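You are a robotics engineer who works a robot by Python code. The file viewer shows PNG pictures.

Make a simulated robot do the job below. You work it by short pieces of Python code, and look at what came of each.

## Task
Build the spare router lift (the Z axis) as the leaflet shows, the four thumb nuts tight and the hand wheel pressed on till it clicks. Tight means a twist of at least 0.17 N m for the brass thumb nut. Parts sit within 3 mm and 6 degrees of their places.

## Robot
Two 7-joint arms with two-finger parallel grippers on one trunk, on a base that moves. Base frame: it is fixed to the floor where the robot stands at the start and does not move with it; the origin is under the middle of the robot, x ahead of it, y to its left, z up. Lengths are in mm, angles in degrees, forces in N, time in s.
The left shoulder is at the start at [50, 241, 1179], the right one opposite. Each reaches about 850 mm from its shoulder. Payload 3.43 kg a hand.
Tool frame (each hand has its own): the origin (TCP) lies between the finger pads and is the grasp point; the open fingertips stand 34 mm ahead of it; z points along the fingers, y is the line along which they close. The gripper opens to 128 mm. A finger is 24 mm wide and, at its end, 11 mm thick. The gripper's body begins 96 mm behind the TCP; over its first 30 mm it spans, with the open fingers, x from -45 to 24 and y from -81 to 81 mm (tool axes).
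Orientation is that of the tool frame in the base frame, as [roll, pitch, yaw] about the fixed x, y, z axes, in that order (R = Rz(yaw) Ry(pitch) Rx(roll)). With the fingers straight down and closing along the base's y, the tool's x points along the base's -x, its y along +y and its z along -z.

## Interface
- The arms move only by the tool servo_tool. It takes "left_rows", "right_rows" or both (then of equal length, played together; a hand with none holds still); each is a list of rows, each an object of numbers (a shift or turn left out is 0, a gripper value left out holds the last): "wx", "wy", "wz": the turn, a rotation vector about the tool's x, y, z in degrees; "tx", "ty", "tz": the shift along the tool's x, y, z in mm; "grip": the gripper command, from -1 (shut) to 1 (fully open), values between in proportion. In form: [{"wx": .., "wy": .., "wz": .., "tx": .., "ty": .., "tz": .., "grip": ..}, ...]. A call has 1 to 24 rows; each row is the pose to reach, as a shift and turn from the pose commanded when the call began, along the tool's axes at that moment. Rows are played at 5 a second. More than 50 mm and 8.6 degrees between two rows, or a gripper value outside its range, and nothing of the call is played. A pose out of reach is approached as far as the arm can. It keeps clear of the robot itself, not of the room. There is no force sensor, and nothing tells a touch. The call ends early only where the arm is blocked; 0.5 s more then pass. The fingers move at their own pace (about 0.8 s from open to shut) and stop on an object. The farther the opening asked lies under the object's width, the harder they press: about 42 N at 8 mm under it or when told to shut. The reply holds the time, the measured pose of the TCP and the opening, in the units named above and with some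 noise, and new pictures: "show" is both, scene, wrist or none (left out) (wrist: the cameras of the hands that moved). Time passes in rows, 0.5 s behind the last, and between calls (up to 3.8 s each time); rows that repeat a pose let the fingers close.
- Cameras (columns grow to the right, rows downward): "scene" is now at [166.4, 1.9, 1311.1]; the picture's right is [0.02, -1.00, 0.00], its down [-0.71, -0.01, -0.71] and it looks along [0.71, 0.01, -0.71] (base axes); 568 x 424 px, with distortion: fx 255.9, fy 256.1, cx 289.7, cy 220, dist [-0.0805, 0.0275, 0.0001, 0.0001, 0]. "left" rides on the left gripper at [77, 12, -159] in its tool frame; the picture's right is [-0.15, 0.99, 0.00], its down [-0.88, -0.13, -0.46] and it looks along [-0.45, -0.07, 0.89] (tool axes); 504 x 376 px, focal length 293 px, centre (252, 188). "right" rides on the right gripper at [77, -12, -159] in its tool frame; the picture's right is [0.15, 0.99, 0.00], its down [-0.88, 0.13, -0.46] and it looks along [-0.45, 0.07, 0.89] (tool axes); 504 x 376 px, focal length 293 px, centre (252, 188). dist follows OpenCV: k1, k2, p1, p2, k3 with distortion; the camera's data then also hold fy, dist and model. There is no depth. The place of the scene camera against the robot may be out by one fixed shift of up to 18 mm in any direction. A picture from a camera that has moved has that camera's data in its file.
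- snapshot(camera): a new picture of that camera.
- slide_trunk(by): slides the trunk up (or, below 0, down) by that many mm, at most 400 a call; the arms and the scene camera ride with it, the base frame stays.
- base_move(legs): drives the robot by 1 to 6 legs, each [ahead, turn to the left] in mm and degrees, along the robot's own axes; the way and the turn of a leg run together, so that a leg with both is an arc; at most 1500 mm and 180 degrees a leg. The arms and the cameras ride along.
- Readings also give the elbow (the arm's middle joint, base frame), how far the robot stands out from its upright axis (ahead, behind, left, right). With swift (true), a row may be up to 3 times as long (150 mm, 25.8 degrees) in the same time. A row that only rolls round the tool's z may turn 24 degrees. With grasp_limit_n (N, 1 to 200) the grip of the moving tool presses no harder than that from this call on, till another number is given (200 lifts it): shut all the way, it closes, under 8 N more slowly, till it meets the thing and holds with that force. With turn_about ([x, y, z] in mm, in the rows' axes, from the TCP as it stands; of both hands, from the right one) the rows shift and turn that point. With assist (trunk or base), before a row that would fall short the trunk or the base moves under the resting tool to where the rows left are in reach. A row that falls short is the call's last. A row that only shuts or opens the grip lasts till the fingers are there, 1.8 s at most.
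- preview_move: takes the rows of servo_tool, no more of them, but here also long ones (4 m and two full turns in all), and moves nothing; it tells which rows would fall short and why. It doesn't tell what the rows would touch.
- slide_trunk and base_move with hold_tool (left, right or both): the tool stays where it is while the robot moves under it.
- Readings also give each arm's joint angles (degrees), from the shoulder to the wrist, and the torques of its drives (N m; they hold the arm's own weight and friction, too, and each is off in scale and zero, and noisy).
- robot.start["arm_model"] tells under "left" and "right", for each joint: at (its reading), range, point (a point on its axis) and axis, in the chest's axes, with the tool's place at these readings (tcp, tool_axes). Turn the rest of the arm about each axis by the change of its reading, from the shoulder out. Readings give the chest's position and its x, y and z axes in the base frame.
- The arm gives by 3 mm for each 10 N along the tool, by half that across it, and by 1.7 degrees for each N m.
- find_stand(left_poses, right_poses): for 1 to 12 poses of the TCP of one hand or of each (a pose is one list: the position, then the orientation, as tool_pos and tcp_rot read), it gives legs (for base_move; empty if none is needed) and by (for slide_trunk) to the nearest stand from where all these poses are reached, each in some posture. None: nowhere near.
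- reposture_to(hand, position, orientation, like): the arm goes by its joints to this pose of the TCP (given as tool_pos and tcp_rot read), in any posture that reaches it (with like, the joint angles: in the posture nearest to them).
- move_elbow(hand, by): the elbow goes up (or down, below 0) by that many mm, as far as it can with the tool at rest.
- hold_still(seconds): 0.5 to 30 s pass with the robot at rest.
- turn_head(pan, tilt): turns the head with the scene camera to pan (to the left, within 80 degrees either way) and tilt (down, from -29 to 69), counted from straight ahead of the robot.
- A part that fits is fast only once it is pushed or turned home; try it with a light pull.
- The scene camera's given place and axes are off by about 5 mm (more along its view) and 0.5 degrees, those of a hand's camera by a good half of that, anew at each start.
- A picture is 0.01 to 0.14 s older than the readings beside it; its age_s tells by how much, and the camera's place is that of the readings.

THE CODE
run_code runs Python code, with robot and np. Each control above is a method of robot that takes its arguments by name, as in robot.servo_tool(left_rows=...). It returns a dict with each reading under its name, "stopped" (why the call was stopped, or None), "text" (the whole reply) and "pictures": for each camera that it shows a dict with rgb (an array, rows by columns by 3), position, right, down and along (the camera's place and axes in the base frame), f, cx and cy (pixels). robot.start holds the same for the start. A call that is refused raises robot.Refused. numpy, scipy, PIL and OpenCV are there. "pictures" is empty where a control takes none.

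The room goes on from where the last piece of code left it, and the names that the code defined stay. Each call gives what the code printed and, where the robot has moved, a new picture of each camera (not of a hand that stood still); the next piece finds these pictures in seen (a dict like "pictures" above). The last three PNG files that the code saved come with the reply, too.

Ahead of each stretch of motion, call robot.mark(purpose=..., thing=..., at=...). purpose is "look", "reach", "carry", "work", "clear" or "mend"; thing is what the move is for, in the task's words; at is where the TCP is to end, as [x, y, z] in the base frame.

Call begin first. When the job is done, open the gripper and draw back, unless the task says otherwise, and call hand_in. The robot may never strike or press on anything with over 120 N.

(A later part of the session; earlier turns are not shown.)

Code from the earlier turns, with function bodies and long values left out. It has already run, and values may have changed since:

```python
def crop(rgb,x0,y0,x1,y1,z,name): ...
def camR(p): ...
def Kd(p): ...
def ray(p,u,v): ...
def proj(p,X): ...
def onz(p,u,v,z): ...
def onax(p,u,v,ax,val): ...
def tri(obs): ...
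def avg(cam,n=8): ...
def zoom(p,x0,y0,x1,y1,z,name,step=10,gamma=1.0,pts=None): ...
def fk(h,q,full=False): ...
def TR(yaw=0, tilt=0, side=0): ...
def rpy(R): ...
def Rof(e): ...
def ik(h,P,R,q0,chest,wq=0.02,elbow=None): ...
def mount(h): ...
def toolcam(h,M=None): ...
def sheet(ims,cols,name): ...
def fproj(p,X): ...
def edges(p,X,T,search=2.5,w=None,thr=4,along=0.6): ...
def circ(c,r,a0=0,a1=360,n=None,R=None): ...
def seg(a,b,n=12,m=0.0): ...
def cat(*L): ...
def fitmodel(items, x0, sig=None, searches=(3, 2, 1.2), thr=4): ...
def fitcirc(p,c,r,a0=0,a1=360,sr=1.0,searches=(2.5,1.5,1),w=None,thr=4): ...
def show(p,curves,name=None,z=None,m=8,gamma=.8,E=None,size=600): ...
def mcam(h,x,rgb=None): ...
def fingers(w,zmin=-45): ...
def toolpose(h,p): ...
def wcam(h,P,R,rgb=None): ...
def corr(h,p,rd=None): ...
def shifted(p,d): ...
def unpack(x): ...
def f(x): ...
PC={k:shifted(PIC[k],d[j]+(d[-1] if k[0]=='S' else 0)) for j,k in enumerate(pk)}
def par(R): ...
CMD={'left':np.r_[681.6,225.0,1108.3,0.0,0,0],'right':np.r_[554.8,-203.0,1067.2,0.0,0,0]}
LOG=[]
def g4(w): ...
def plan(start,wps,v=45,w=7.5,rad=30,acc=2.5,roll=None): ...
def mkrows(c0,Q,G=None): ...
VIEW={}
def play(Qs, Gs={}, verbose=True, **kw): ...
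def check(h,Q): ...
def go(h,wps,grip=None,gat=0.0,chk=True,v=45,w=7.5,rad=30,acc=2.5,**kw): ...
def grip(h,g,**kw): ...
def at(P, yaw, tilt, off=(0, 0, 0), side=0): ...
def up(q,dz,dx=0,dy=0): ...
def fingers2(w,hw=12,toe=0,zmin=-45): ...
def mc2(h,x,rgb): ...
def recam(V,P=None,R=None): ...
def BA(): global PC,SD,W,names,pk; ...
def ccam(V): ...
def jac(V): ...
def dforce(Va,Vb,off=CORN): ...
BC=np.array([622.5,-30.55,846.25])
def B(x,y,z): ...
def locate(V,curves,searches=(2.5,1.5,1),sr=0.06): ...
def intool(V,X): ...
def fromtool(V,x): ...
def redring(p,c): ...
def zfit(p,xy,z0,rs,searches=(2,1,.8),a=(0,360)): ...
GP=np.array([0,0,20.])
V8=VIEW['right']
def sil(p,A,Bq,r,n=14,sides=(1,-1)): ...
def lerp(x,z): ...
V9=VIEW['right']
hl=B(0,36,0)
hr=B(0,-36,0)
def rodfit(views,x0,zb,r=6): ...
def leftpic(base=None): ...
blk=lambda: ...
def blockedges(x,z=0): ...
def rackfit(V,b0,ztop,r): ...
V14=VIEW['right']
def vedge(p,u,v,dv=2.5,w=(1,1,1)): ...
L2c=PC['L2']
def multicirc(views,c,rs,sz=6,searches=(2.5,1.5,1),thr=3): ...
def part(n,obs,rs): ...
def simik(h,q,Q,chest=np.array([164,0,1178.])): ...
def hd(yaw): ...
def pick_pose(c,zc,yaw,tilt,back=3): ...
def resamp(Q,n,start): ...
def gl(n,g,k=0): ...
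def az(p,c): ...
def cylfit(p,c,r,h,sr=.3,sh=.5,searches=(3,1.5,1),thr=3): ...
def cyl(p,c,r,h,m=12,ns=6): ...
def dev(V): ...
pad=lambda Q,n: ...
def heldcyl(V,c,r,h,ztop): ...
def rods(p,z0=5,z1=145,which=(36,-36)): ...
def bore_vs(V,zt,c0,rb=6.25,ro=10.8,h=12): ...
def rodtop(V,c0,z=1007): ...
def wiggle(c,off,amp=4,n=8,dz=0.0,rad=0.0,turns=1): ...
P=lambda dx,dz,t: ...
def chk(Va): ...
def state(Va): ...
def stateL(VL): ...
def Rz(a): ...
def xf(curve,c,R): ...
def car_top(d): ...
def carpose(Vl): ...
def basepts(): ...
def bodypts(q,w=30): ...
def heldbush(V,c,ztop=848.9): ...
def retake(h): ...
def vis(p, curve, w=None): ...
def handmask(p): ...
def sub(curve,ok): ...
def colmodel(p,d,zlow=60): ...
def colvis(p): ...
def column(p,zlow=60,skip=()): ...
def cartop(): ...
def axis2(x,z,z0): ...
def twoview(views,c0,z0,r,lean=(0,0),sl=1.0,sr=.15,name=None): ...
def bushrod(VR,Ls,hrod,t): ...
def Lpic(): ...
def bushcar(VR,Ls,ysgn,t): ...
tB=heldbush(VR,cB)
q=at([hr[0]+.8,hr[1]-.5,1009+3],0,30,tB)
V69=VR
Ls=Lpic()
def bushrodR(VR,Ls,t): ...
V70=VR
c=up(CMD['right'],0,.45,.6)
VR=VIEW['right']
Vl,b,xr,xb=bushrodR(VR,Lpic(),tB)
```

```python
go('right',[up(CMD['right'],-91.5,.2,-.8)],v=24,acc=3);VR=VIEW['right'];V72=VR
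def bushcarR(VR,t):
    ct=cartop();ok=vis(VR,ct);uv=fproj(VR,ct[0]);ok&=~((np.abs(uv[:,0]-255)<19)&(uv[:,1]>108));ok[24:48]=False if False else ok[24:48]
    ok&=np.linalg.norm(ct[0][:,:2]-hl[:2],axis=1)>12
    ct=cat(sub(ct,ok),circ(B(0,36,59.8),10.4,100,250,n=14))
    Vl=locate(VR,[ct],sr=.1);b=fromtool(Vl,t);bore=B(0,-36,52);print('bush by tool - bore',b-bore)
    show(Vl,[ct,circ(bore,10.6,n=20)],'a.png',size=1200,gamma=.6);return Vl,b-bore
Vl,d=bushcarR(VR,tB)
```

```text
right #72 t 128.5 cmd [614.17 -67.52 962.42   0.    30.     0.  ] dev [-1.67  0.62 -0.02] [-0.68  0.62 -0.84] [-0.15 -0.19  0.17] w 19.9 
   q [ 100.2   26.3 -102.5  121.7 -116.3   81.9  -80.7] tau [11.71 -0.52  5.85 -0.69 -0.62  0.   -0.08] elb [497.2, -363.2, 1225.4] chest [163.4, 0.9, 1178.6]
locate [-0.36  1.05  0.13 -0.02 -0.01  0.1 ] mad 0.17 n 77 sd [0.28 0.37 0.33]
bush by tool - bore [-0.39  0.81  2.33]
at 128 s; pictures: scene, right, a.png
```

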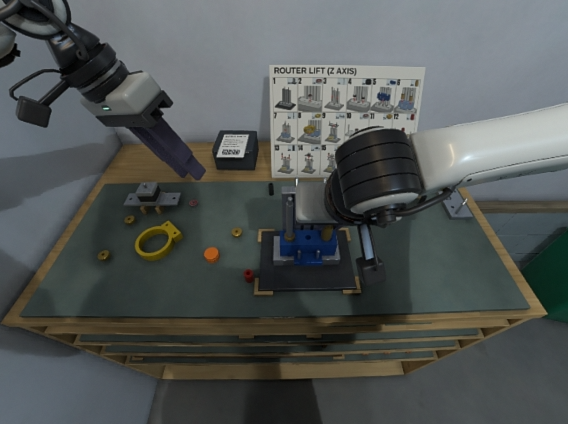

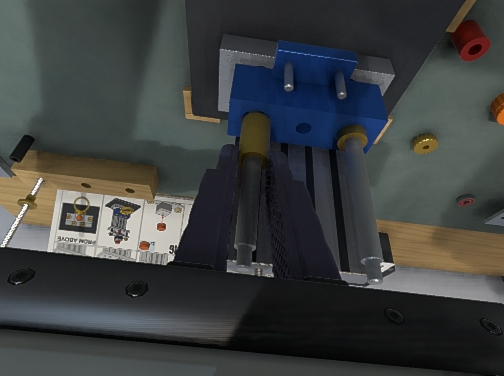

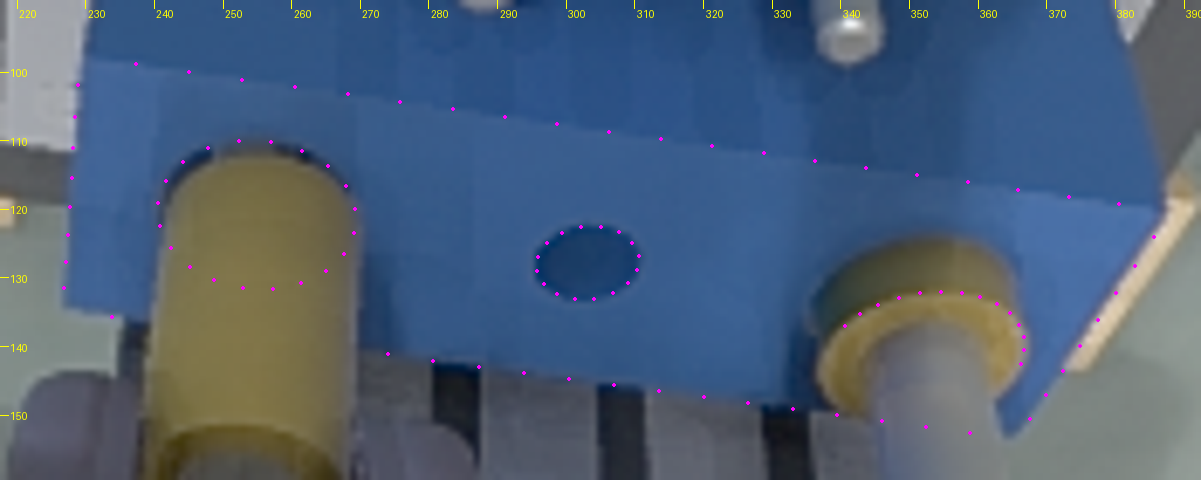

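```python
c=up(CMD['right'],0,0,-.65)
play({'right':np.array([up(c,-.4),up(c,-1.6),up(c,-3.6),up(c,-6.5)])});VR=VIEW['right'];F=dforce(V72,VR,tB);print(F)
Vl,d=bushcarR(VR,tB)
if F[1][0]<2.5 and d[2]<-3:
    play({'right':plan(CMD['right'],[up(CMD['right'],-24.9-d[2])],v=9,acc=1.5)});VR=VIEW['right'];F=dforce(V72,VR,tB);print(F)
    if F[1][0]<3:
        robot.mark(purpose='clear',thing='second bushing',at=list(CMD['right'][:3]))
        grip('right',g4(30));VR=VIEW['right']
        zoom(VR,210,100,410,200,6,'a.png',gamma=.6)
```

```text
right #73 t 129.5 cmd [614.17 -68.17 955.92   0.    30.     0.  ] dev [-0.27  0.47  4.28] [-1.95  1.49  4.52] [-0.26  0.26  0.2 ] w 19.9 
   q [  99.9   26.4 -102.8  122.  -117.3   81.9  -80.3] tau [ 8.94 -1.6   3.76  0.13  0.08 -0.31 -0.02] elb [494.8, -363.3, 1224.0] chest [163.8, 0.7, 1179.7]
(array([-0.06, -0.73,  6.36]), array([6.14]))
locate [-0.65  0.44 -0.02 -0.05 -0.08  0.11] mad 0.19 n 78 sd [0.28 0.36 0.32]
bush by tool - bore [ 0.06 -0.14  0.77]
at 130 s; pictures: scene, a.png
```

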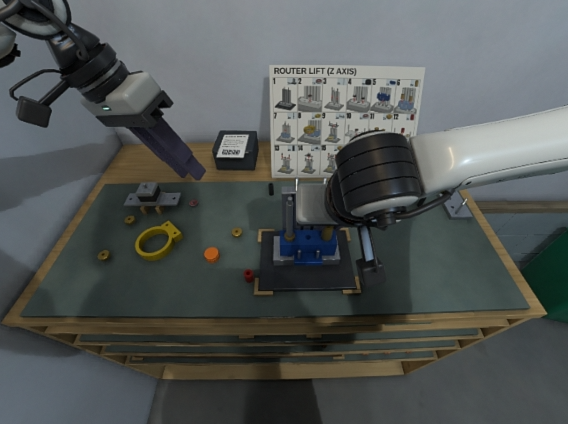

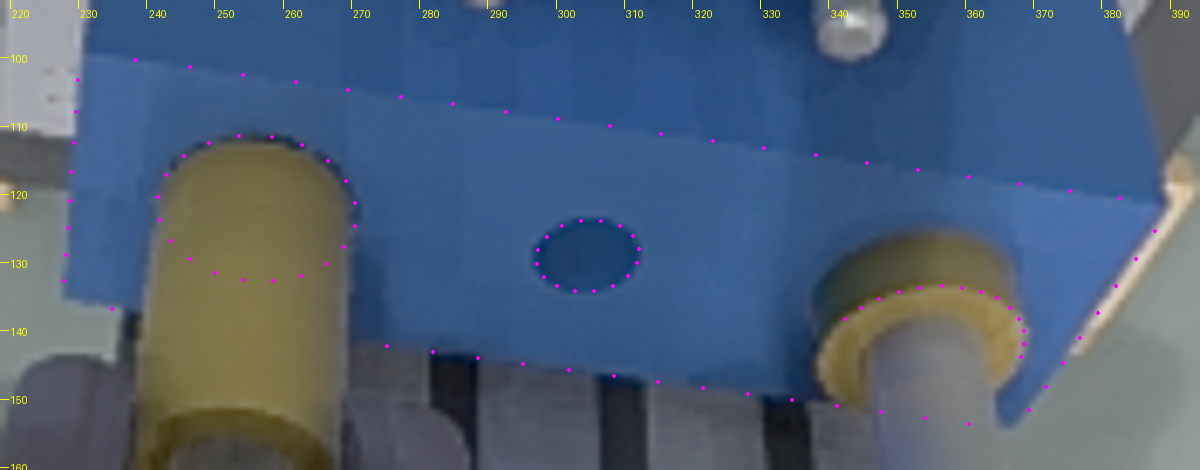

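```python
c=CMD['right'].copy()
robot.mark(purpose='carry',thing='second bushing into the carriage',at=list(up(c,-22,-1)[:3]))
play({'right':np.array([up(c,4.4,-.3),up(c,4.2,-.9,.1),up(c,2.5,-.9,.1),up(c,0,-.9,.1)])});VR=VIEW['right'];F=dforce(V72,VR,tB);print(F)
Vl,d=bushcarR(VR,tB)
if F[1][0]<2.5 and d[2]<-2:
    play({'right':plan(CMD['right'],[up(CMD['right'],-24.3-d[2])],v=9,acc=1.5)});VR=VIEW['right'];F=dforce(V72,VR,tB);print(F)
    if F[1][0]<3:
        robot.mark(purpose='clear',thing='second bushing',at=list(CMD['right'][:3]))
        grip('right',g4(30));VR=VIEW['right']
        zoom(VR,210,100,410,200,6,'a.png',gamma=.6)
```

```text
right #74 t 130.6 cmd [613.27 -68.07 955.92   0.    30.     0.  ] dev [ 1.23 -0.13  2.08] [-1.42  0.37  3.2 ] [-0.28 -0.18  0.16] w 19.9 
   q [  99.7   26.4 -102.9  121.9 -117.1   81.7  -80.4] tau [11.17 -1.17  5.73 -0.65 -0.74  0.05 -0.06] elb [496.6, -364.1, 1223.3] chest [164.6, -0.3, 1178.9]
(array([-0.62, -0.02,  0.65]), array([-0.24]))
locate [-1.17  1.11 -0.85 -0.01  0.04  0.11] mad 0.17 n 77 sd [0.28 0.36 0.32]
bush by tool - bore [-1.13 -0.14 -2.2 ]
right #75 t 131.8 cmd [613.27 -68.07 933.82   0.    30.     0.  ] dev [-0.27  0.17  1.58] [-2.09  1.41  1.03] [-0.24 -0.15  0.31] w 19.9 
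   q [  97.2   26.  -105.1  121.5 -120.8   80.4  -79.1] tau [11.06 -0.31  5.42  0.19 -0.71  0.13 -0.07] elb [503.5, -358.7, 1211.7] chest [164.5, -0.4, 1178.9]
(array([-0.14,  0.35,  0.27]), array([0.14]))
right #76 t 132.6 cmd [613.27 -68.07 933.82   0.    30.     0.  ] dev [-0.27  0.07  1.48] [-2.11  1.37  1.  ] [-0.24 -0.16  0.3 ] w 29.5 
   q [  97.2   26.  -105.1  121.5 -120.8   80.4  -79.2] tau [11.43 -1.11  5.77  0.2  -0.69  0.02  0.01] elb [503.5, -358.7, 1211.7] chest [164.5, -0.4, 1178.9]
at 133 s; pictures: scene, right, a.png
```

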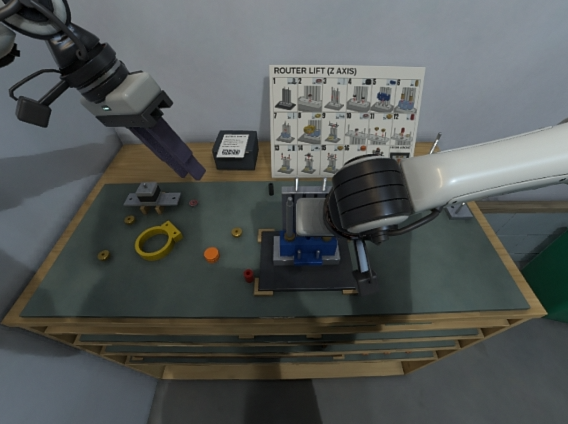

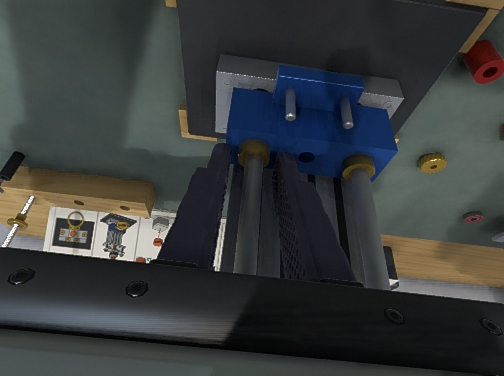

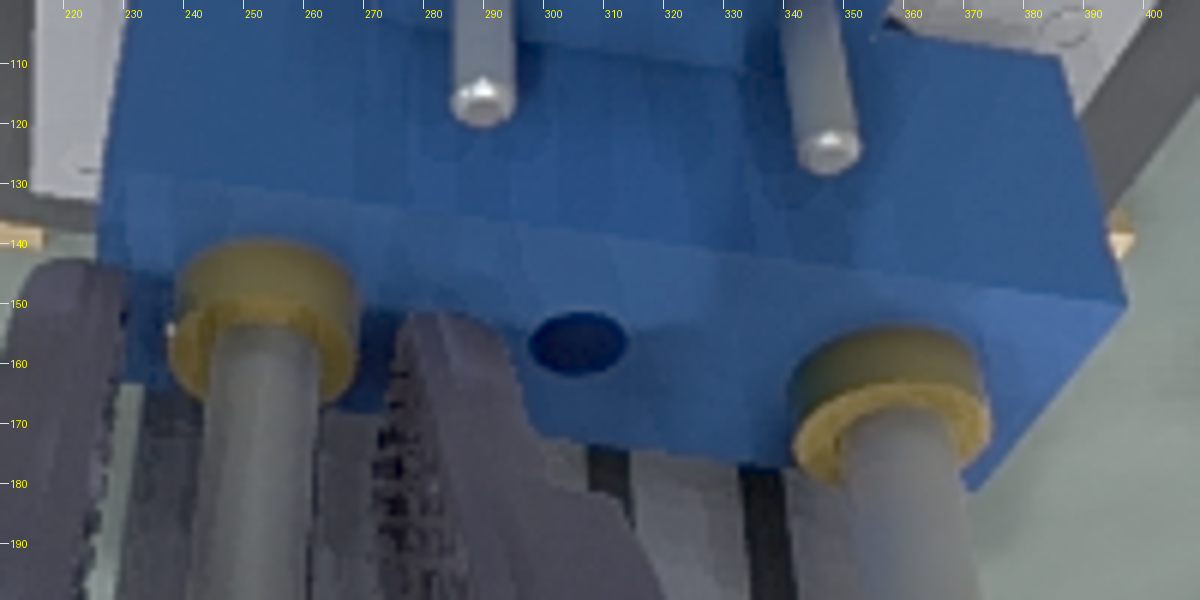

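```python
for V_,b_,t_,f_ in ((V14,(193.3,75.5),(138.3,210),(182.5,96.5)),(V8,(138.5,61.5),(62.3,163.5),(126,77.5))):
    b=onz(V_,*b_,843.4);print(b,onax(V_,*t_,0,b[0]),onax(V_,*f_,0,b[0]))
print(tri([(V14,138.3,210),(V8,62.3,163.5),(V9,15.5,200.5)]))
qg=at([838.5,-338.3,985],0,20,GP)
c=CMD['right']
Q=plan(c,[up(c,30,-45),[600,-200,1030,0,26,0],up(qg,55,-60,10),up(qg,22,-12)],rad=[20,70,40],acc=3)
print(check('right',np.vstack([Q,qg,up(qg,70)])),simik('right',VR['q'],np.vstack([Q,qg]))[-1])
robot.mark(purpose='reach',thing='lead screw',at=list(qg[:3]))
play({'right':Q});VR=VIEW['right'];V77=VR
zoom(VR,200,50,310,200,7,'a.png')
```

```text
[ 840.41 -337.77  843.4 ] [ 840.41 -338.49 1001.85] [ 840.41 -339.65  881.67]
[ 841.67 -339.48  843.4 ] [ 841.67 -340.71  999.14] [ 841.67 -340.21  878.66]
(array([ 837.57, -337.66, 1002.98]), [array([ 0.2, -1.5]), array([-0.1, -0.1]), array([-0.1,  1.6])])
True (array([  98.5 ,   39.65,  -96.85,   60.22,  -90.75,   73.3 , -158.78]), np.float64(0.00143507123156616), array([ 462.98, -423.65, 1212.72]))
right #77 t 135.8 cmd [ 819.66 -338.3  1025.79    0.     20.      0.  ] dev [ 0.84 -2.3   0.71] [-0.22 -1.09 -0.02] [0.22 0.15 0.29] w 29.5 
   q [ 101.3   41.7  -97.    63.8  -89.8   75.4 -157.9] tau [14.6  -1.59  5.8  -0.22 -0.31 -0.48  0.  ] elb [453.3, -433.9, 1219.6] chest [164.1, -1.1, 1177.0]
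at 136 s; pictures: scene, right, a.png
```

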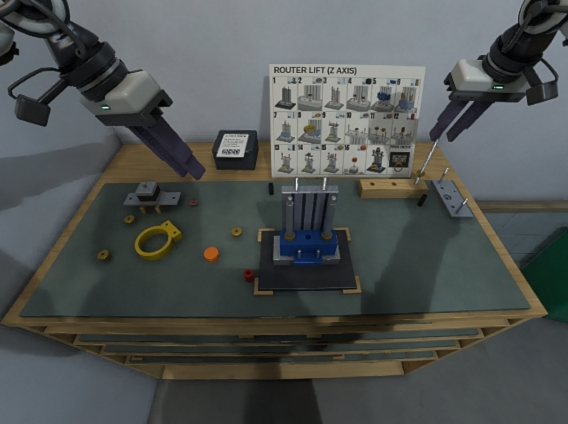

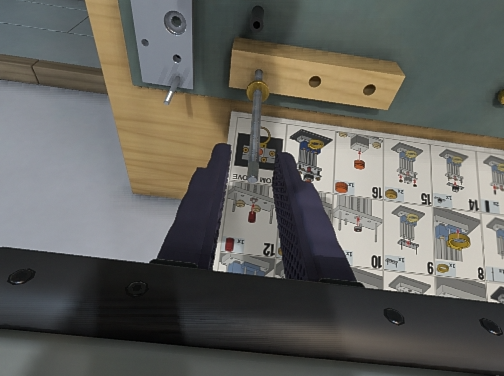

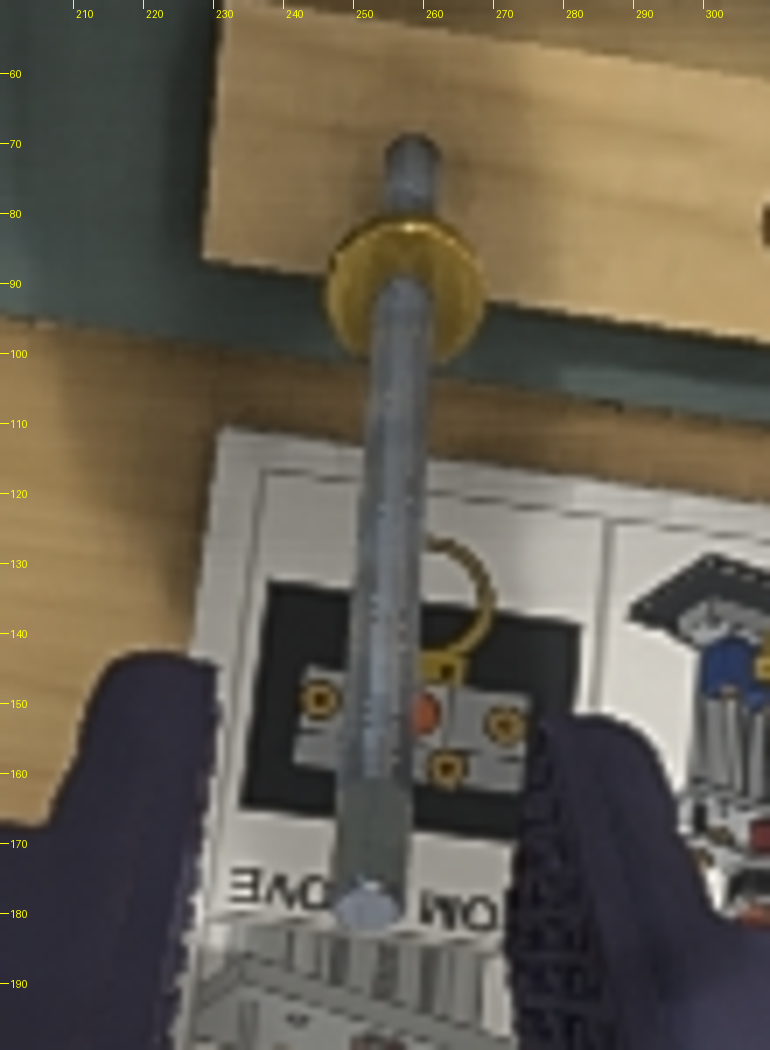

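```python
b=onz(VR,258.3,72.3,843.4)
items=[(VR,lambda x:sil(VR,lerp(x,895),lerp(x,995),4,30)),(VR,lambda x:circ(lerp(x,843.4),4.2,110,250))]
x,i=fitmodel(items,[b[0],b[1],b[0],b[1]],[5,5,1,5],(2,1.2,1),thr=2.5);print(x,i['mad'],onax(VR,252,179.3,0,x[0]))
print(tri([(V14,138.3,210),(V8,62.3,163.5),(VR,252,179.3)]))
qg=at(np.array([838.3,lerp(x,985)[1],985])-dev(VR)*[0,.7,0],0,20,GP)
Q=plan(CMD['right'],[qg],v=14,acc=1.5);n=len(Q)
play({'right':pad(Q,n+2)},{'right':gl(n+2,-1,n+1)},grasp_limit_n=200);VR=VIEW['right'];V78=VR
zoom(VR,215,50,295,225,6,'a.png',gamma=.7)
```

```text
[ 838.18 -338.37  839.18 -338.15] 0.1 [ 838.18 -338.25 1002.65]
(array([ 838.41, -338.06, 1002.7 ]), [array([-0.2, -1. ]), array([-0.1,  0.5]), array([0.2, 0.3])])
right #78 t 137.6 cmd [ 831.46 -336.96 1003.79    0.     20.      0.  ] dev [-0.66  0.96  0.91] [-2.45  0.16  1.07] [0.15 0.1  0.15] w 6.5 
   q [  98.8   39.9  -97.3   60.9  -90.4   73.  -158.7] tau [15.29 -2.27  5.53 -0.15 -0.1  -0.43  0.05] elb [462.7, -423.9, 1215.2] chest [164.0, -1.1, 1177.0]
at 138 s; pictures: scene, right, a.png
```

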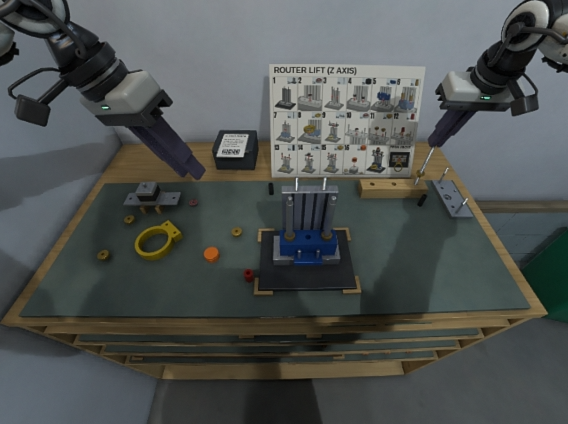

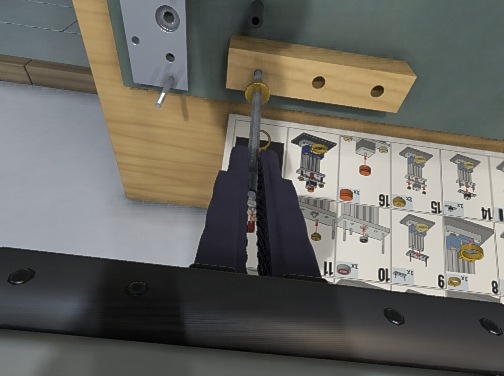

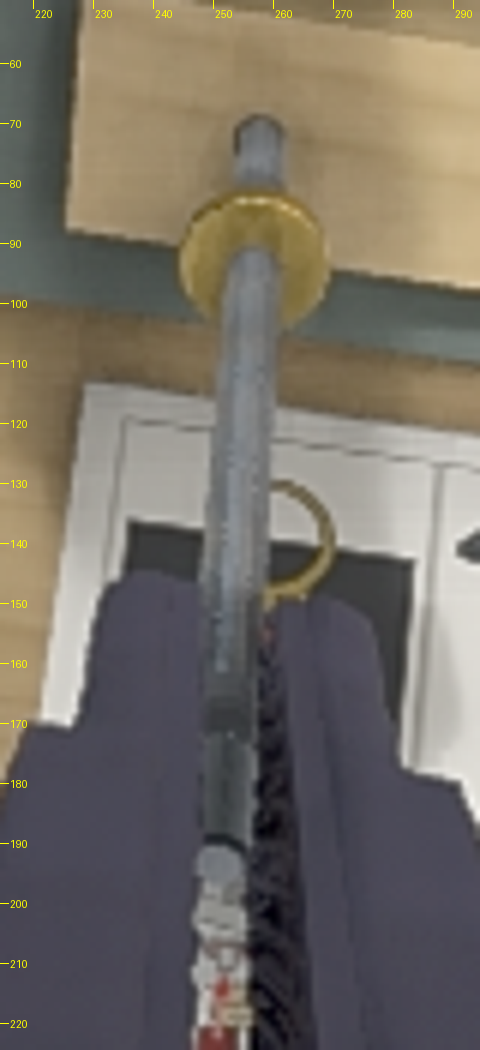

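```python
q=np.r_[BC[0]-6.84+1.5,BC[1]-.8,1102,0,20,0]
robot.mark(purpose='carry',thing='lead screw through the carriage into the bearing',at=list(up(q,-72)[:3]))
c=CMD['right']
go('right',[up(c,75),[640,-200,1118,0,20,0],up(q,16,-45,-15),up(q,12),q],rad=[25,80,25,8],acc=3)
VR=VIEW['right'];V79=VR;Ls=Lpic()
sheet([zoom(VR,190,30,320,160,6,None,gamma=.7),zoom(Ls,10,90,160,240,5.5,None,gamma=.7)],2,'a.png')
```

```text
right #79 t 141.0 cmd [ 617.16  -31.35 1102.      0.     20.      0.  ] dev [-0.96 -0.95  1.2 ] [-2.88 -0.28  1.61] [-0.02  0.11  0.2 ] w 6.5 
   q [117.4  19.8 -93.2 103.3 -83.4  87.5 -97. ] tau [11.53  0.71  6.3  -2.65 -0.5  -0.06 -0.06] elb [480.8, -327.7, 1313.6] chest [164.3, -0.3, 1179.4]
at 141 s; pictures: scene, right, a.png
```

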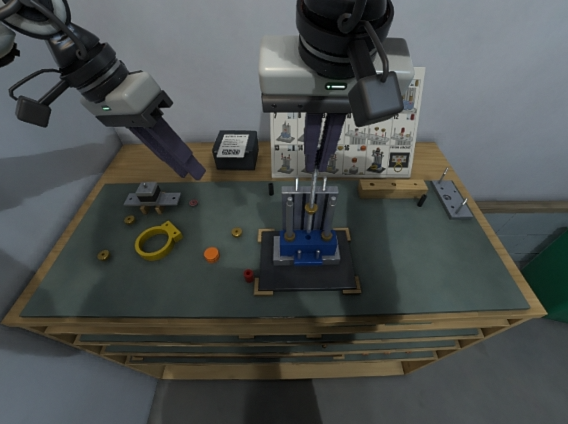

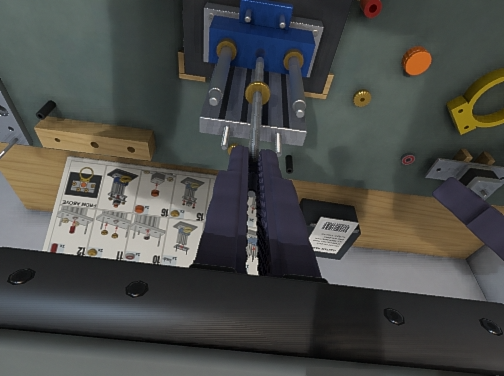

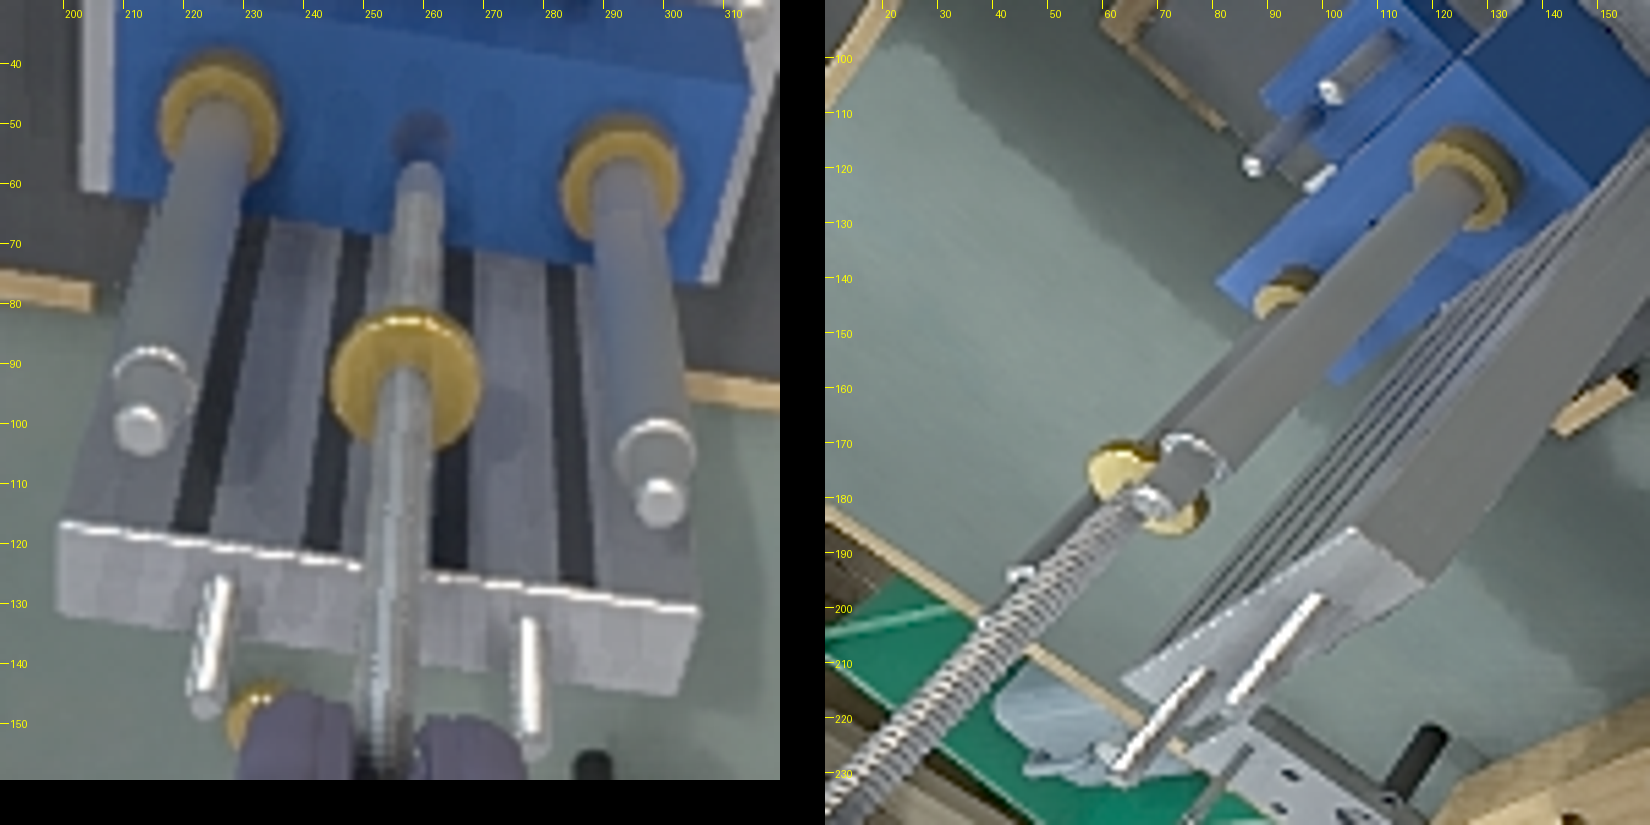

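```python
def screwfit(VR,Ls,ztip,zl=(1005,1062),show_=True,lean=(0,0),sl=1.5):
    ct=cartop();ok=vis(VR,ct)&(np.arange(len(ct[0]))>=64);ok&=np.abs(fproj(VR,ct[0])[:,0]-257)>14
    co=column(VR,skip=(4,5));co=sub(co,np.abs(fproj(VR,co[0])[:,0]-253)>9)
    Vl=locate(VR,[co,sub(ct,ok)]);gp=fromtool(Vl,GP);print('GP',gp-BC)
    zf=ztip+69.5
    ax=lambda x,z:axis2(x,z,ztip)
    a=az(Ls,BC)
    items=[(Vl,lambda x:sil(Vl,ax(x,max(ztip+3,903)),ax(x,max(zf-28,906)),4,14)),(Vl,lambda x:sil(Vl,ax(x,zf+22),ax(x,gp[2]-20),4,20)),(Vl,lambda x:circ(ax(x,x[4]),x[5],-70,70)),(Vl,lambda x:cat(circ(ax(x,x[4]),x[5],70,115),circ(ax(x,x[4]),x[5],245,290))),
           (Ls,lambda x:sil(Ls,ax(x,zl[0]),ax(x,zl[1]),4,25)),(Ls,lambda x:cat(circ(ax(x,x[4]),x[5],-30,40),circ(ax(x,x[4]),x[5],140,210)))]
    items[2]=(Vl,lambda x:cat(circ(ax(x,x[4]),x[5],30,70),circ(ax(x,x[4]),x[5],-70,-30)))
    x,i=fitmodel(items,[gp[0],gp[1],*lean,zf,11],[3,3,sl,sl,3,.5],(2.5,1.5,1),thr=2.5);print('tip-BC',x[:2]-BC[:2],'lean/100',x[2:4],'flange',x[4:],i['mad'],i['sd'])
    sheet([show(Vl,[it[1](x) for it in items[:4]],size=700,gamma=.7),show(Ls,[it[1](x) for it in items[4:]],size=700,gamma=.7)],2,'a.png')
    return Vl,x
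Vl,x=screwfit(VR,Ls,911)
print('tip',onax(Vl,259.3,56.3,0,x[0]-3.3))
```

```text
locate [-0.07  0.61  1.44  0.01  0.07  0.05] mad 0.16 n 100 sd [0.34 0.31 0.21]
GP [ -0.62  -0.59 239.67]
tip-BC [0.46 0.11] lean/100 [-0.06 -0.41] flange [985.54  10.93] 0.2 [0.21 0.07 0.18 0.08 0.19 0.06]
tip [619.66 -31.46 913.58]
at 141 s; pictures: a.png
```

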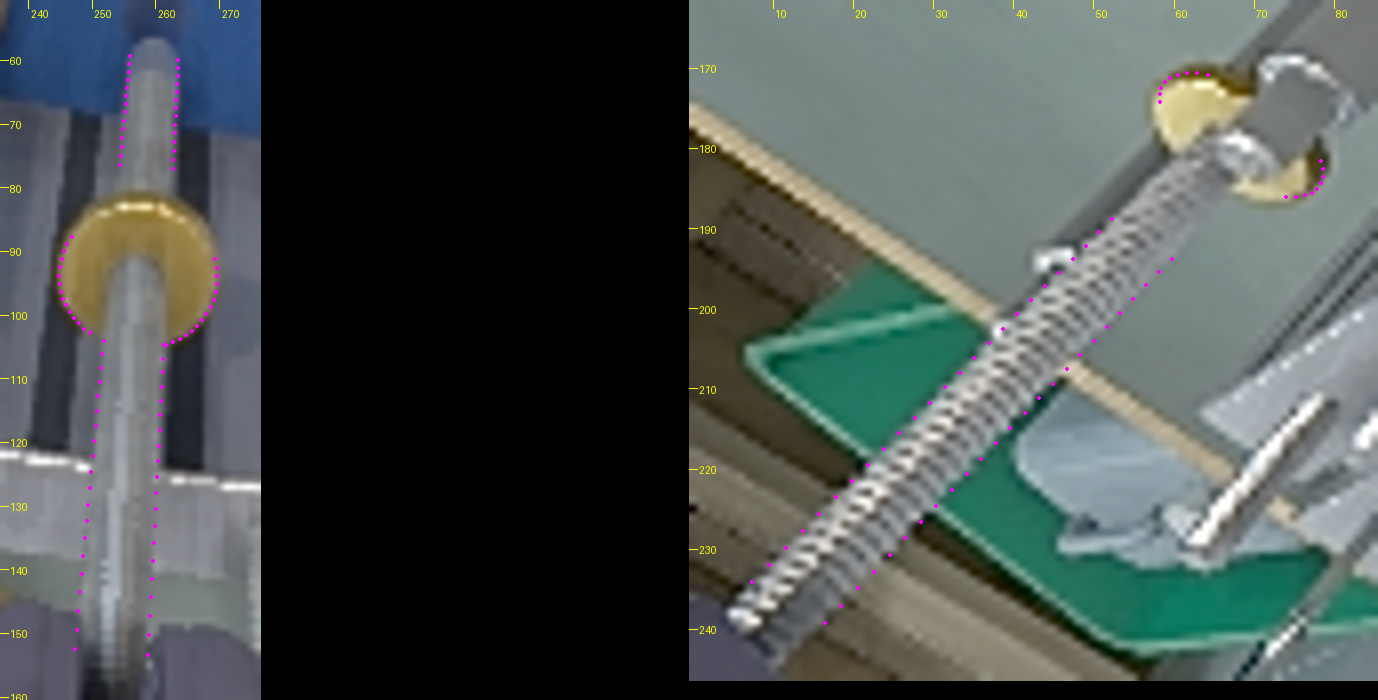

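```python
x79=x.copy()
c=up(CMD['right'],-8,-.3,-.1)
go('right',[c,up(c,-54)],v=16,acc=2,rad=4);VR=VIEW['right'];V80=VR;print(dforce(V79,VR,GP))
def screwfit2(VR,Ls,zf):
    ct=cartop();ok=vis(VR,ct)&(np.arange(len(ct[0]))>=64);ok&=np.abs(fproj(VR,ct[0])[:,0]-257)>15
    co=column(VR,skip=(4,5));co=sub(co,np.abs(fproj(VR,co[0])[:,0]-253)>9)
    Vl=locate(VR,[co,sub(ct,ok)]);gp=fromtool(Vl,GP);print('GP',gp-BC)
    ax=lambda x,z:axis2(x,z,848)
    items=[(Vl,lambda x:sil(Vl,ax(x,zf+24),ax(x,gp[2]-20),4,24)),(Vl,lambda x:cat(circ(ax(x,x[4]),x[5],30,70),circ(ax(x,x[4]),x[5],-70,-30),circ(ax(x,x[4]),x[5],70,115),circ(ax(x,x[4]),x[5],245,290))),
           (Ls,lambda x:cat(circ(ax(x,x[4]),x[5],-20,40),circ(ax(x,x[4]),x[5],140,200)))]
    x,i=fitmodel(items,[gp[0]+1.1,gp[1]+.6,-.06,-.4,zf,10.93],[3,3,.15,.3,3,.1],(2.5,1.5,1),thr=2.5);print('tip-BC',x[:2]-BC[:2],'lean/100',x[2:4],'flange',x[4:],i['mad'],i['sd'])
    sheet([show(Vl,[it[1](x) for it in items[:2]],size=600,gamma=.7),show(Ls,[it[1](x) for it in items[2:]],size=600,m=20,gamma=.7)],2,'a.png')
    return Vl,x
Vl,x=screwfit2(VR,Lpic(),985.5-62)
```

```text
right #80 t 142.5 cmd [ 616.86  -31.45 1040.      0.     20.      0.  ] dev [-1.06  0.85  1.  ] [-0.91  0.35  1.2 ] [0.15 0.11 0.14] w 6.5 
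   q [111.7  19.8 -97.6 107.6 -90.6  82.6 -92.6] tau [12.31 -0.65  6.27 -1.59 -0.61 -0.09 -0.03] elb [494.3, -329.4, 1286.7] chest [164.3, -0.4, 1179.4]
(array([ 0.16, -0.24, -0.52]), array([-0.38]))
locate [-0.1   0.35 -0.39 -0.04  0.06  0.07] mad 0.18 n 55 sd [0.29 0.26 0.25]
GP [ -0.     0.19 175.55]
tip-BC [0.22 0.03] lean/100 [-0.05  0.24] flange [923.04  10.93] 0.19 [0.18 0.13 0.15 0.11 0.25 0.05]
at 143 s; pictures: scene, right, a.png
```

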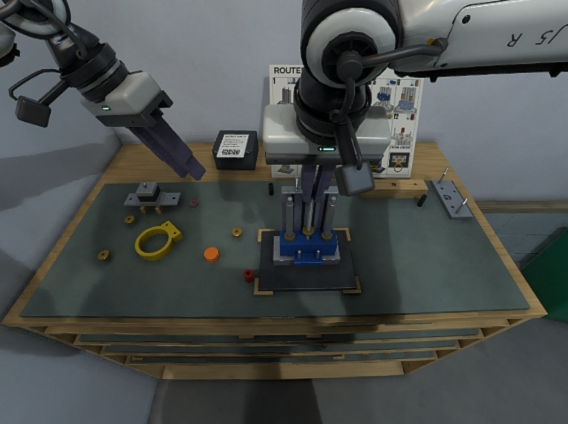

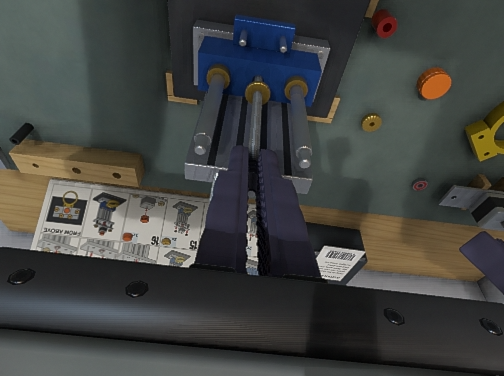

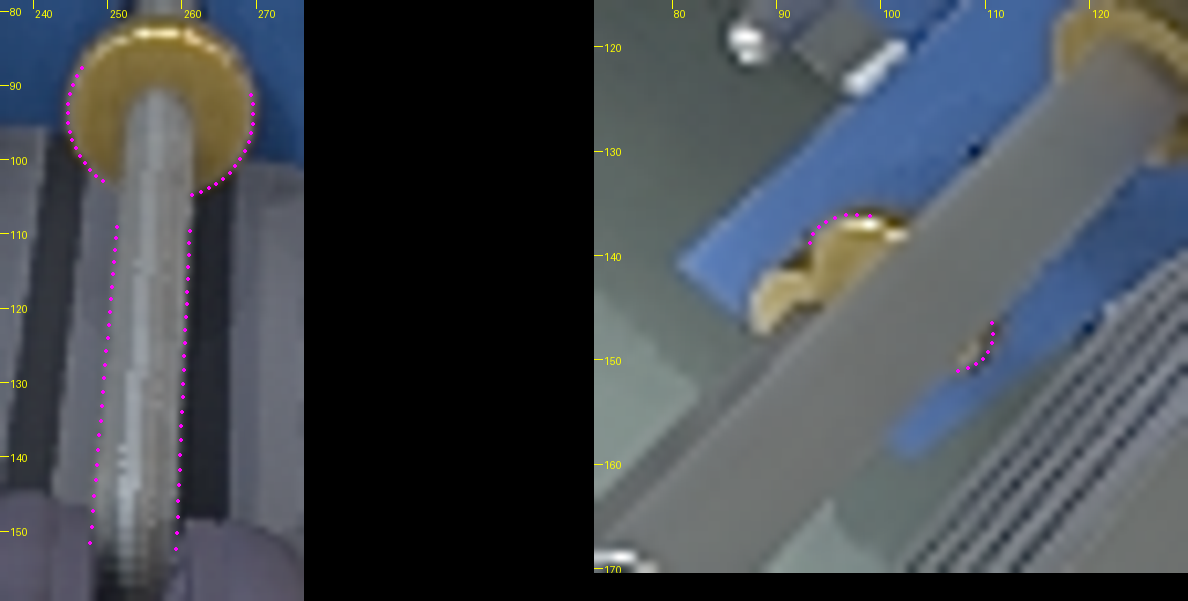

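```python
go('right',up(CMD['right'],-8,-.1,-.1),v=4,acc=1);Va=VIEW['right'];F=dforce(V80,Va,GP);print(F)
if F[1][0]<3:
    go('right',up(CMD['right'],-7),v=5,acc=1);Va=VIEW['right'];F=dforce(V80,Va,GP);print(F)
    if F[1][0]<3:
        go('right',up(CMD['right'],-7.5),v=5,acc=1);Va=VIEW['right'];F=dforce(V80,Va,GP);print(F)
Ls=Lpic()
sheet([zoom(Va,200,50,320,160,7,None,gamma=.7),zoom(Ls,70,90,160,170,9,None,gamma=.7)],2,'a.png')
```

```text
right #81 t 143.6 cmd [ 616.76  -31.55 1032.      0.     20.      0.  ] dev [-0.16 -1.15  1.8 ] [-2.46 -0.66  0.66] [0.08 0.03 0.2 ] w 6.5 
   q [111.   20.  -98.2 108.2 -91.5  82.  -92. ] tau [11.84  0.54  6.08 -1.63 -0.56 -0.07 -0.08] elb [493.9, -329.0, 1284.8] chest [164.3, -0.4, 1179.4]
(array([-0.15,  0.2 ,  0.69]), array([0.55]))
right #82 t 144.5 cmd [ 616.76  -31.55 1025.      0.     20.      0.  ] dev [-1.26  0.55  1.3 ] [-1.09  0.6   0.8 ] [0.06 0.05 0.1 ] w 6.5 
   q [110.4  19.8 -98.7 108.4 -92.4  81.5 -91.6] tau [11.79  0.08  6.58 -1.54 -0.55 -0.07 -0.08] elb [494.2, -325.8, 1280.4] chest [164.3, -0.3, 1179.4]
(array([ 0.31,  0.11, -0.23]), array([0.19]))
right #83 t 145.5 cmd [ 616.76  -31.55 1017.5     0.     20.      0.  ] dev [-0.56 -0.55  3.8 ] [-2.53  0.63  2.22] [0.15 0.24 0.16] w 6.5 
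   q [109.8  19.7 -99.2 108.7 -93.3  81.  -91.1] tau [10.01 -0.92  5.22 -1.64 -0.07 -0.02 -0.04] elb [495.7, -327.5, 1275.8] chest [163.9, -0.4, 1179.5]
(array([0.63, 0.18, 3.98]), array([4.83]))
at 145 s; pictures: scene, right, a.png
```

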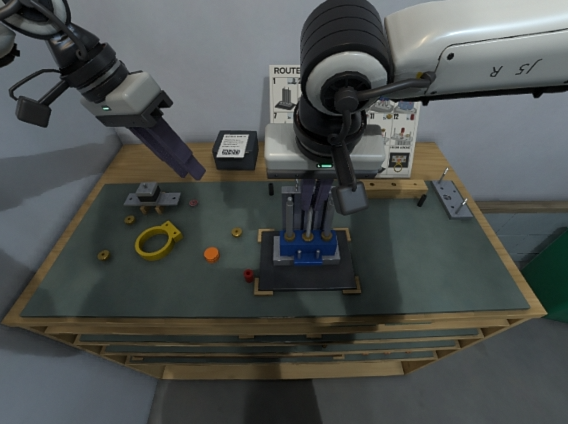

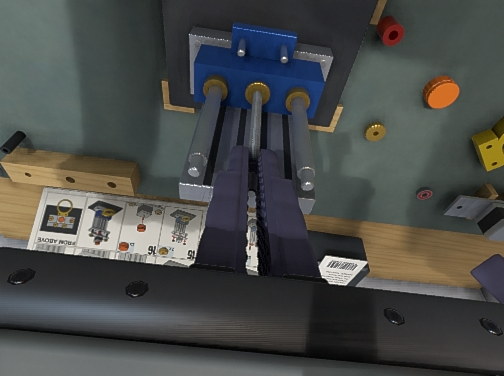

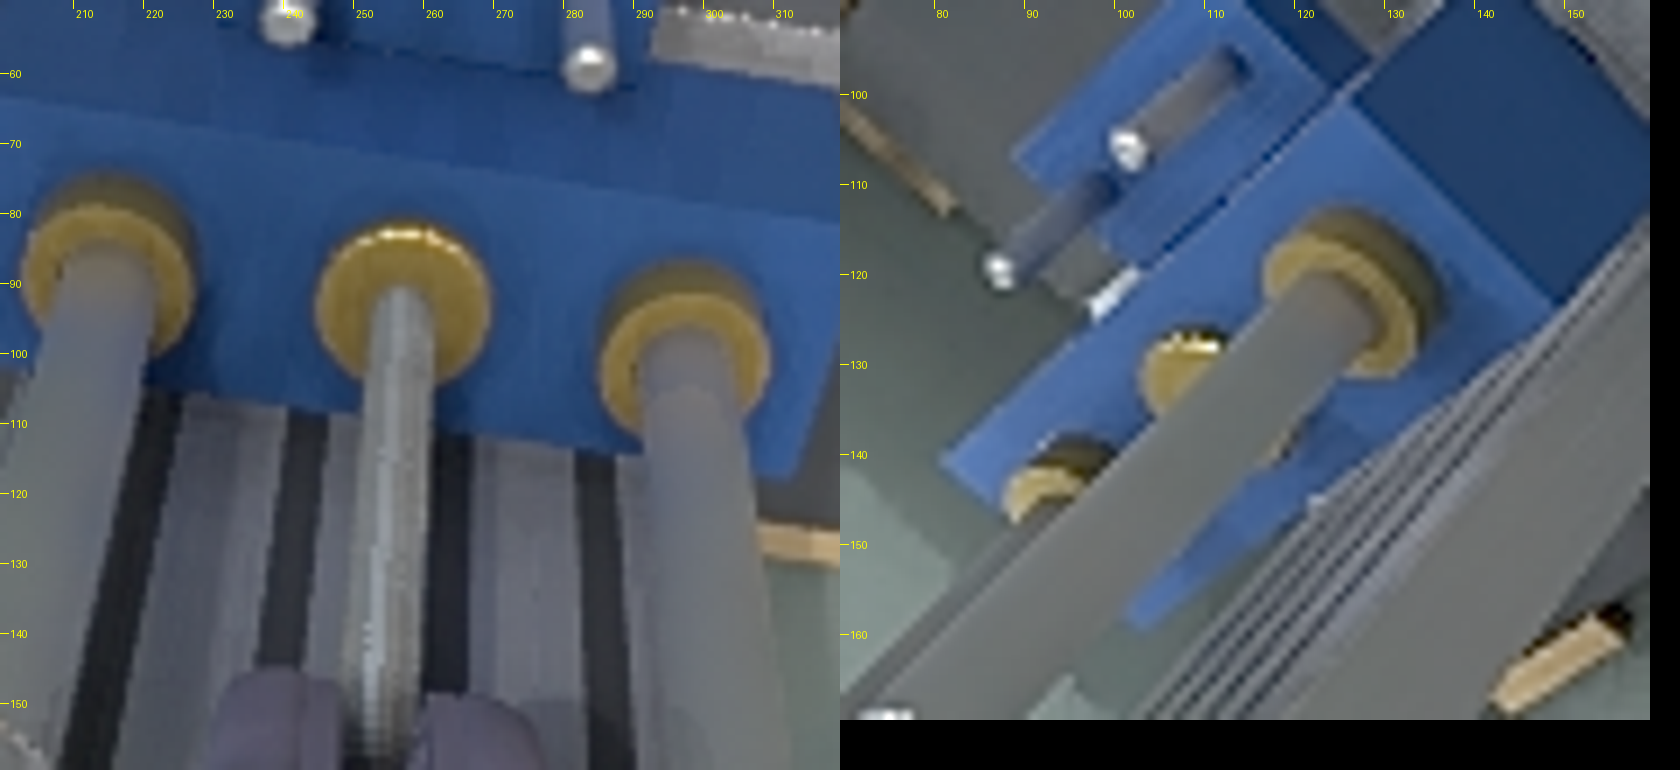

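```python
V83=Va
v26=LOG[26]
for obs in ([(L2c,284.8,93.5),(PC['L0'],292.7,193.7),(v26,257.5,50),(PC['S2'],174,231.6)],[(L2c,304.3,107.8),(PC['L0'],309.3,204),(v26,266.7,76),(PC['S2'],166,223.8)]): print(tri(obs))
sheet([zoom(v26,235,0,340,95,7,None),zoom(V77,115,0,215,110,6,None),zoom(V14,25,0,135,115,6,None),zoom(LOG[21],0,40,110,245,3.3,None)],2,'a.png')
```

```text
(array([680.18, 272.77, 834.76]), [array([-0.2, -0.9]), array([ 0.1, -0.1]), array([-0.9,  3.5]), array([-0. ,  1.2])])
(array([705.24, 298.07, 836.3 ]), [array([-0.6,  0.1]), array([-0.3,  0.9]), array([ 2. , -0.5]), array([0.4, 0.2])])
at 145 s; pictures: a.png
```

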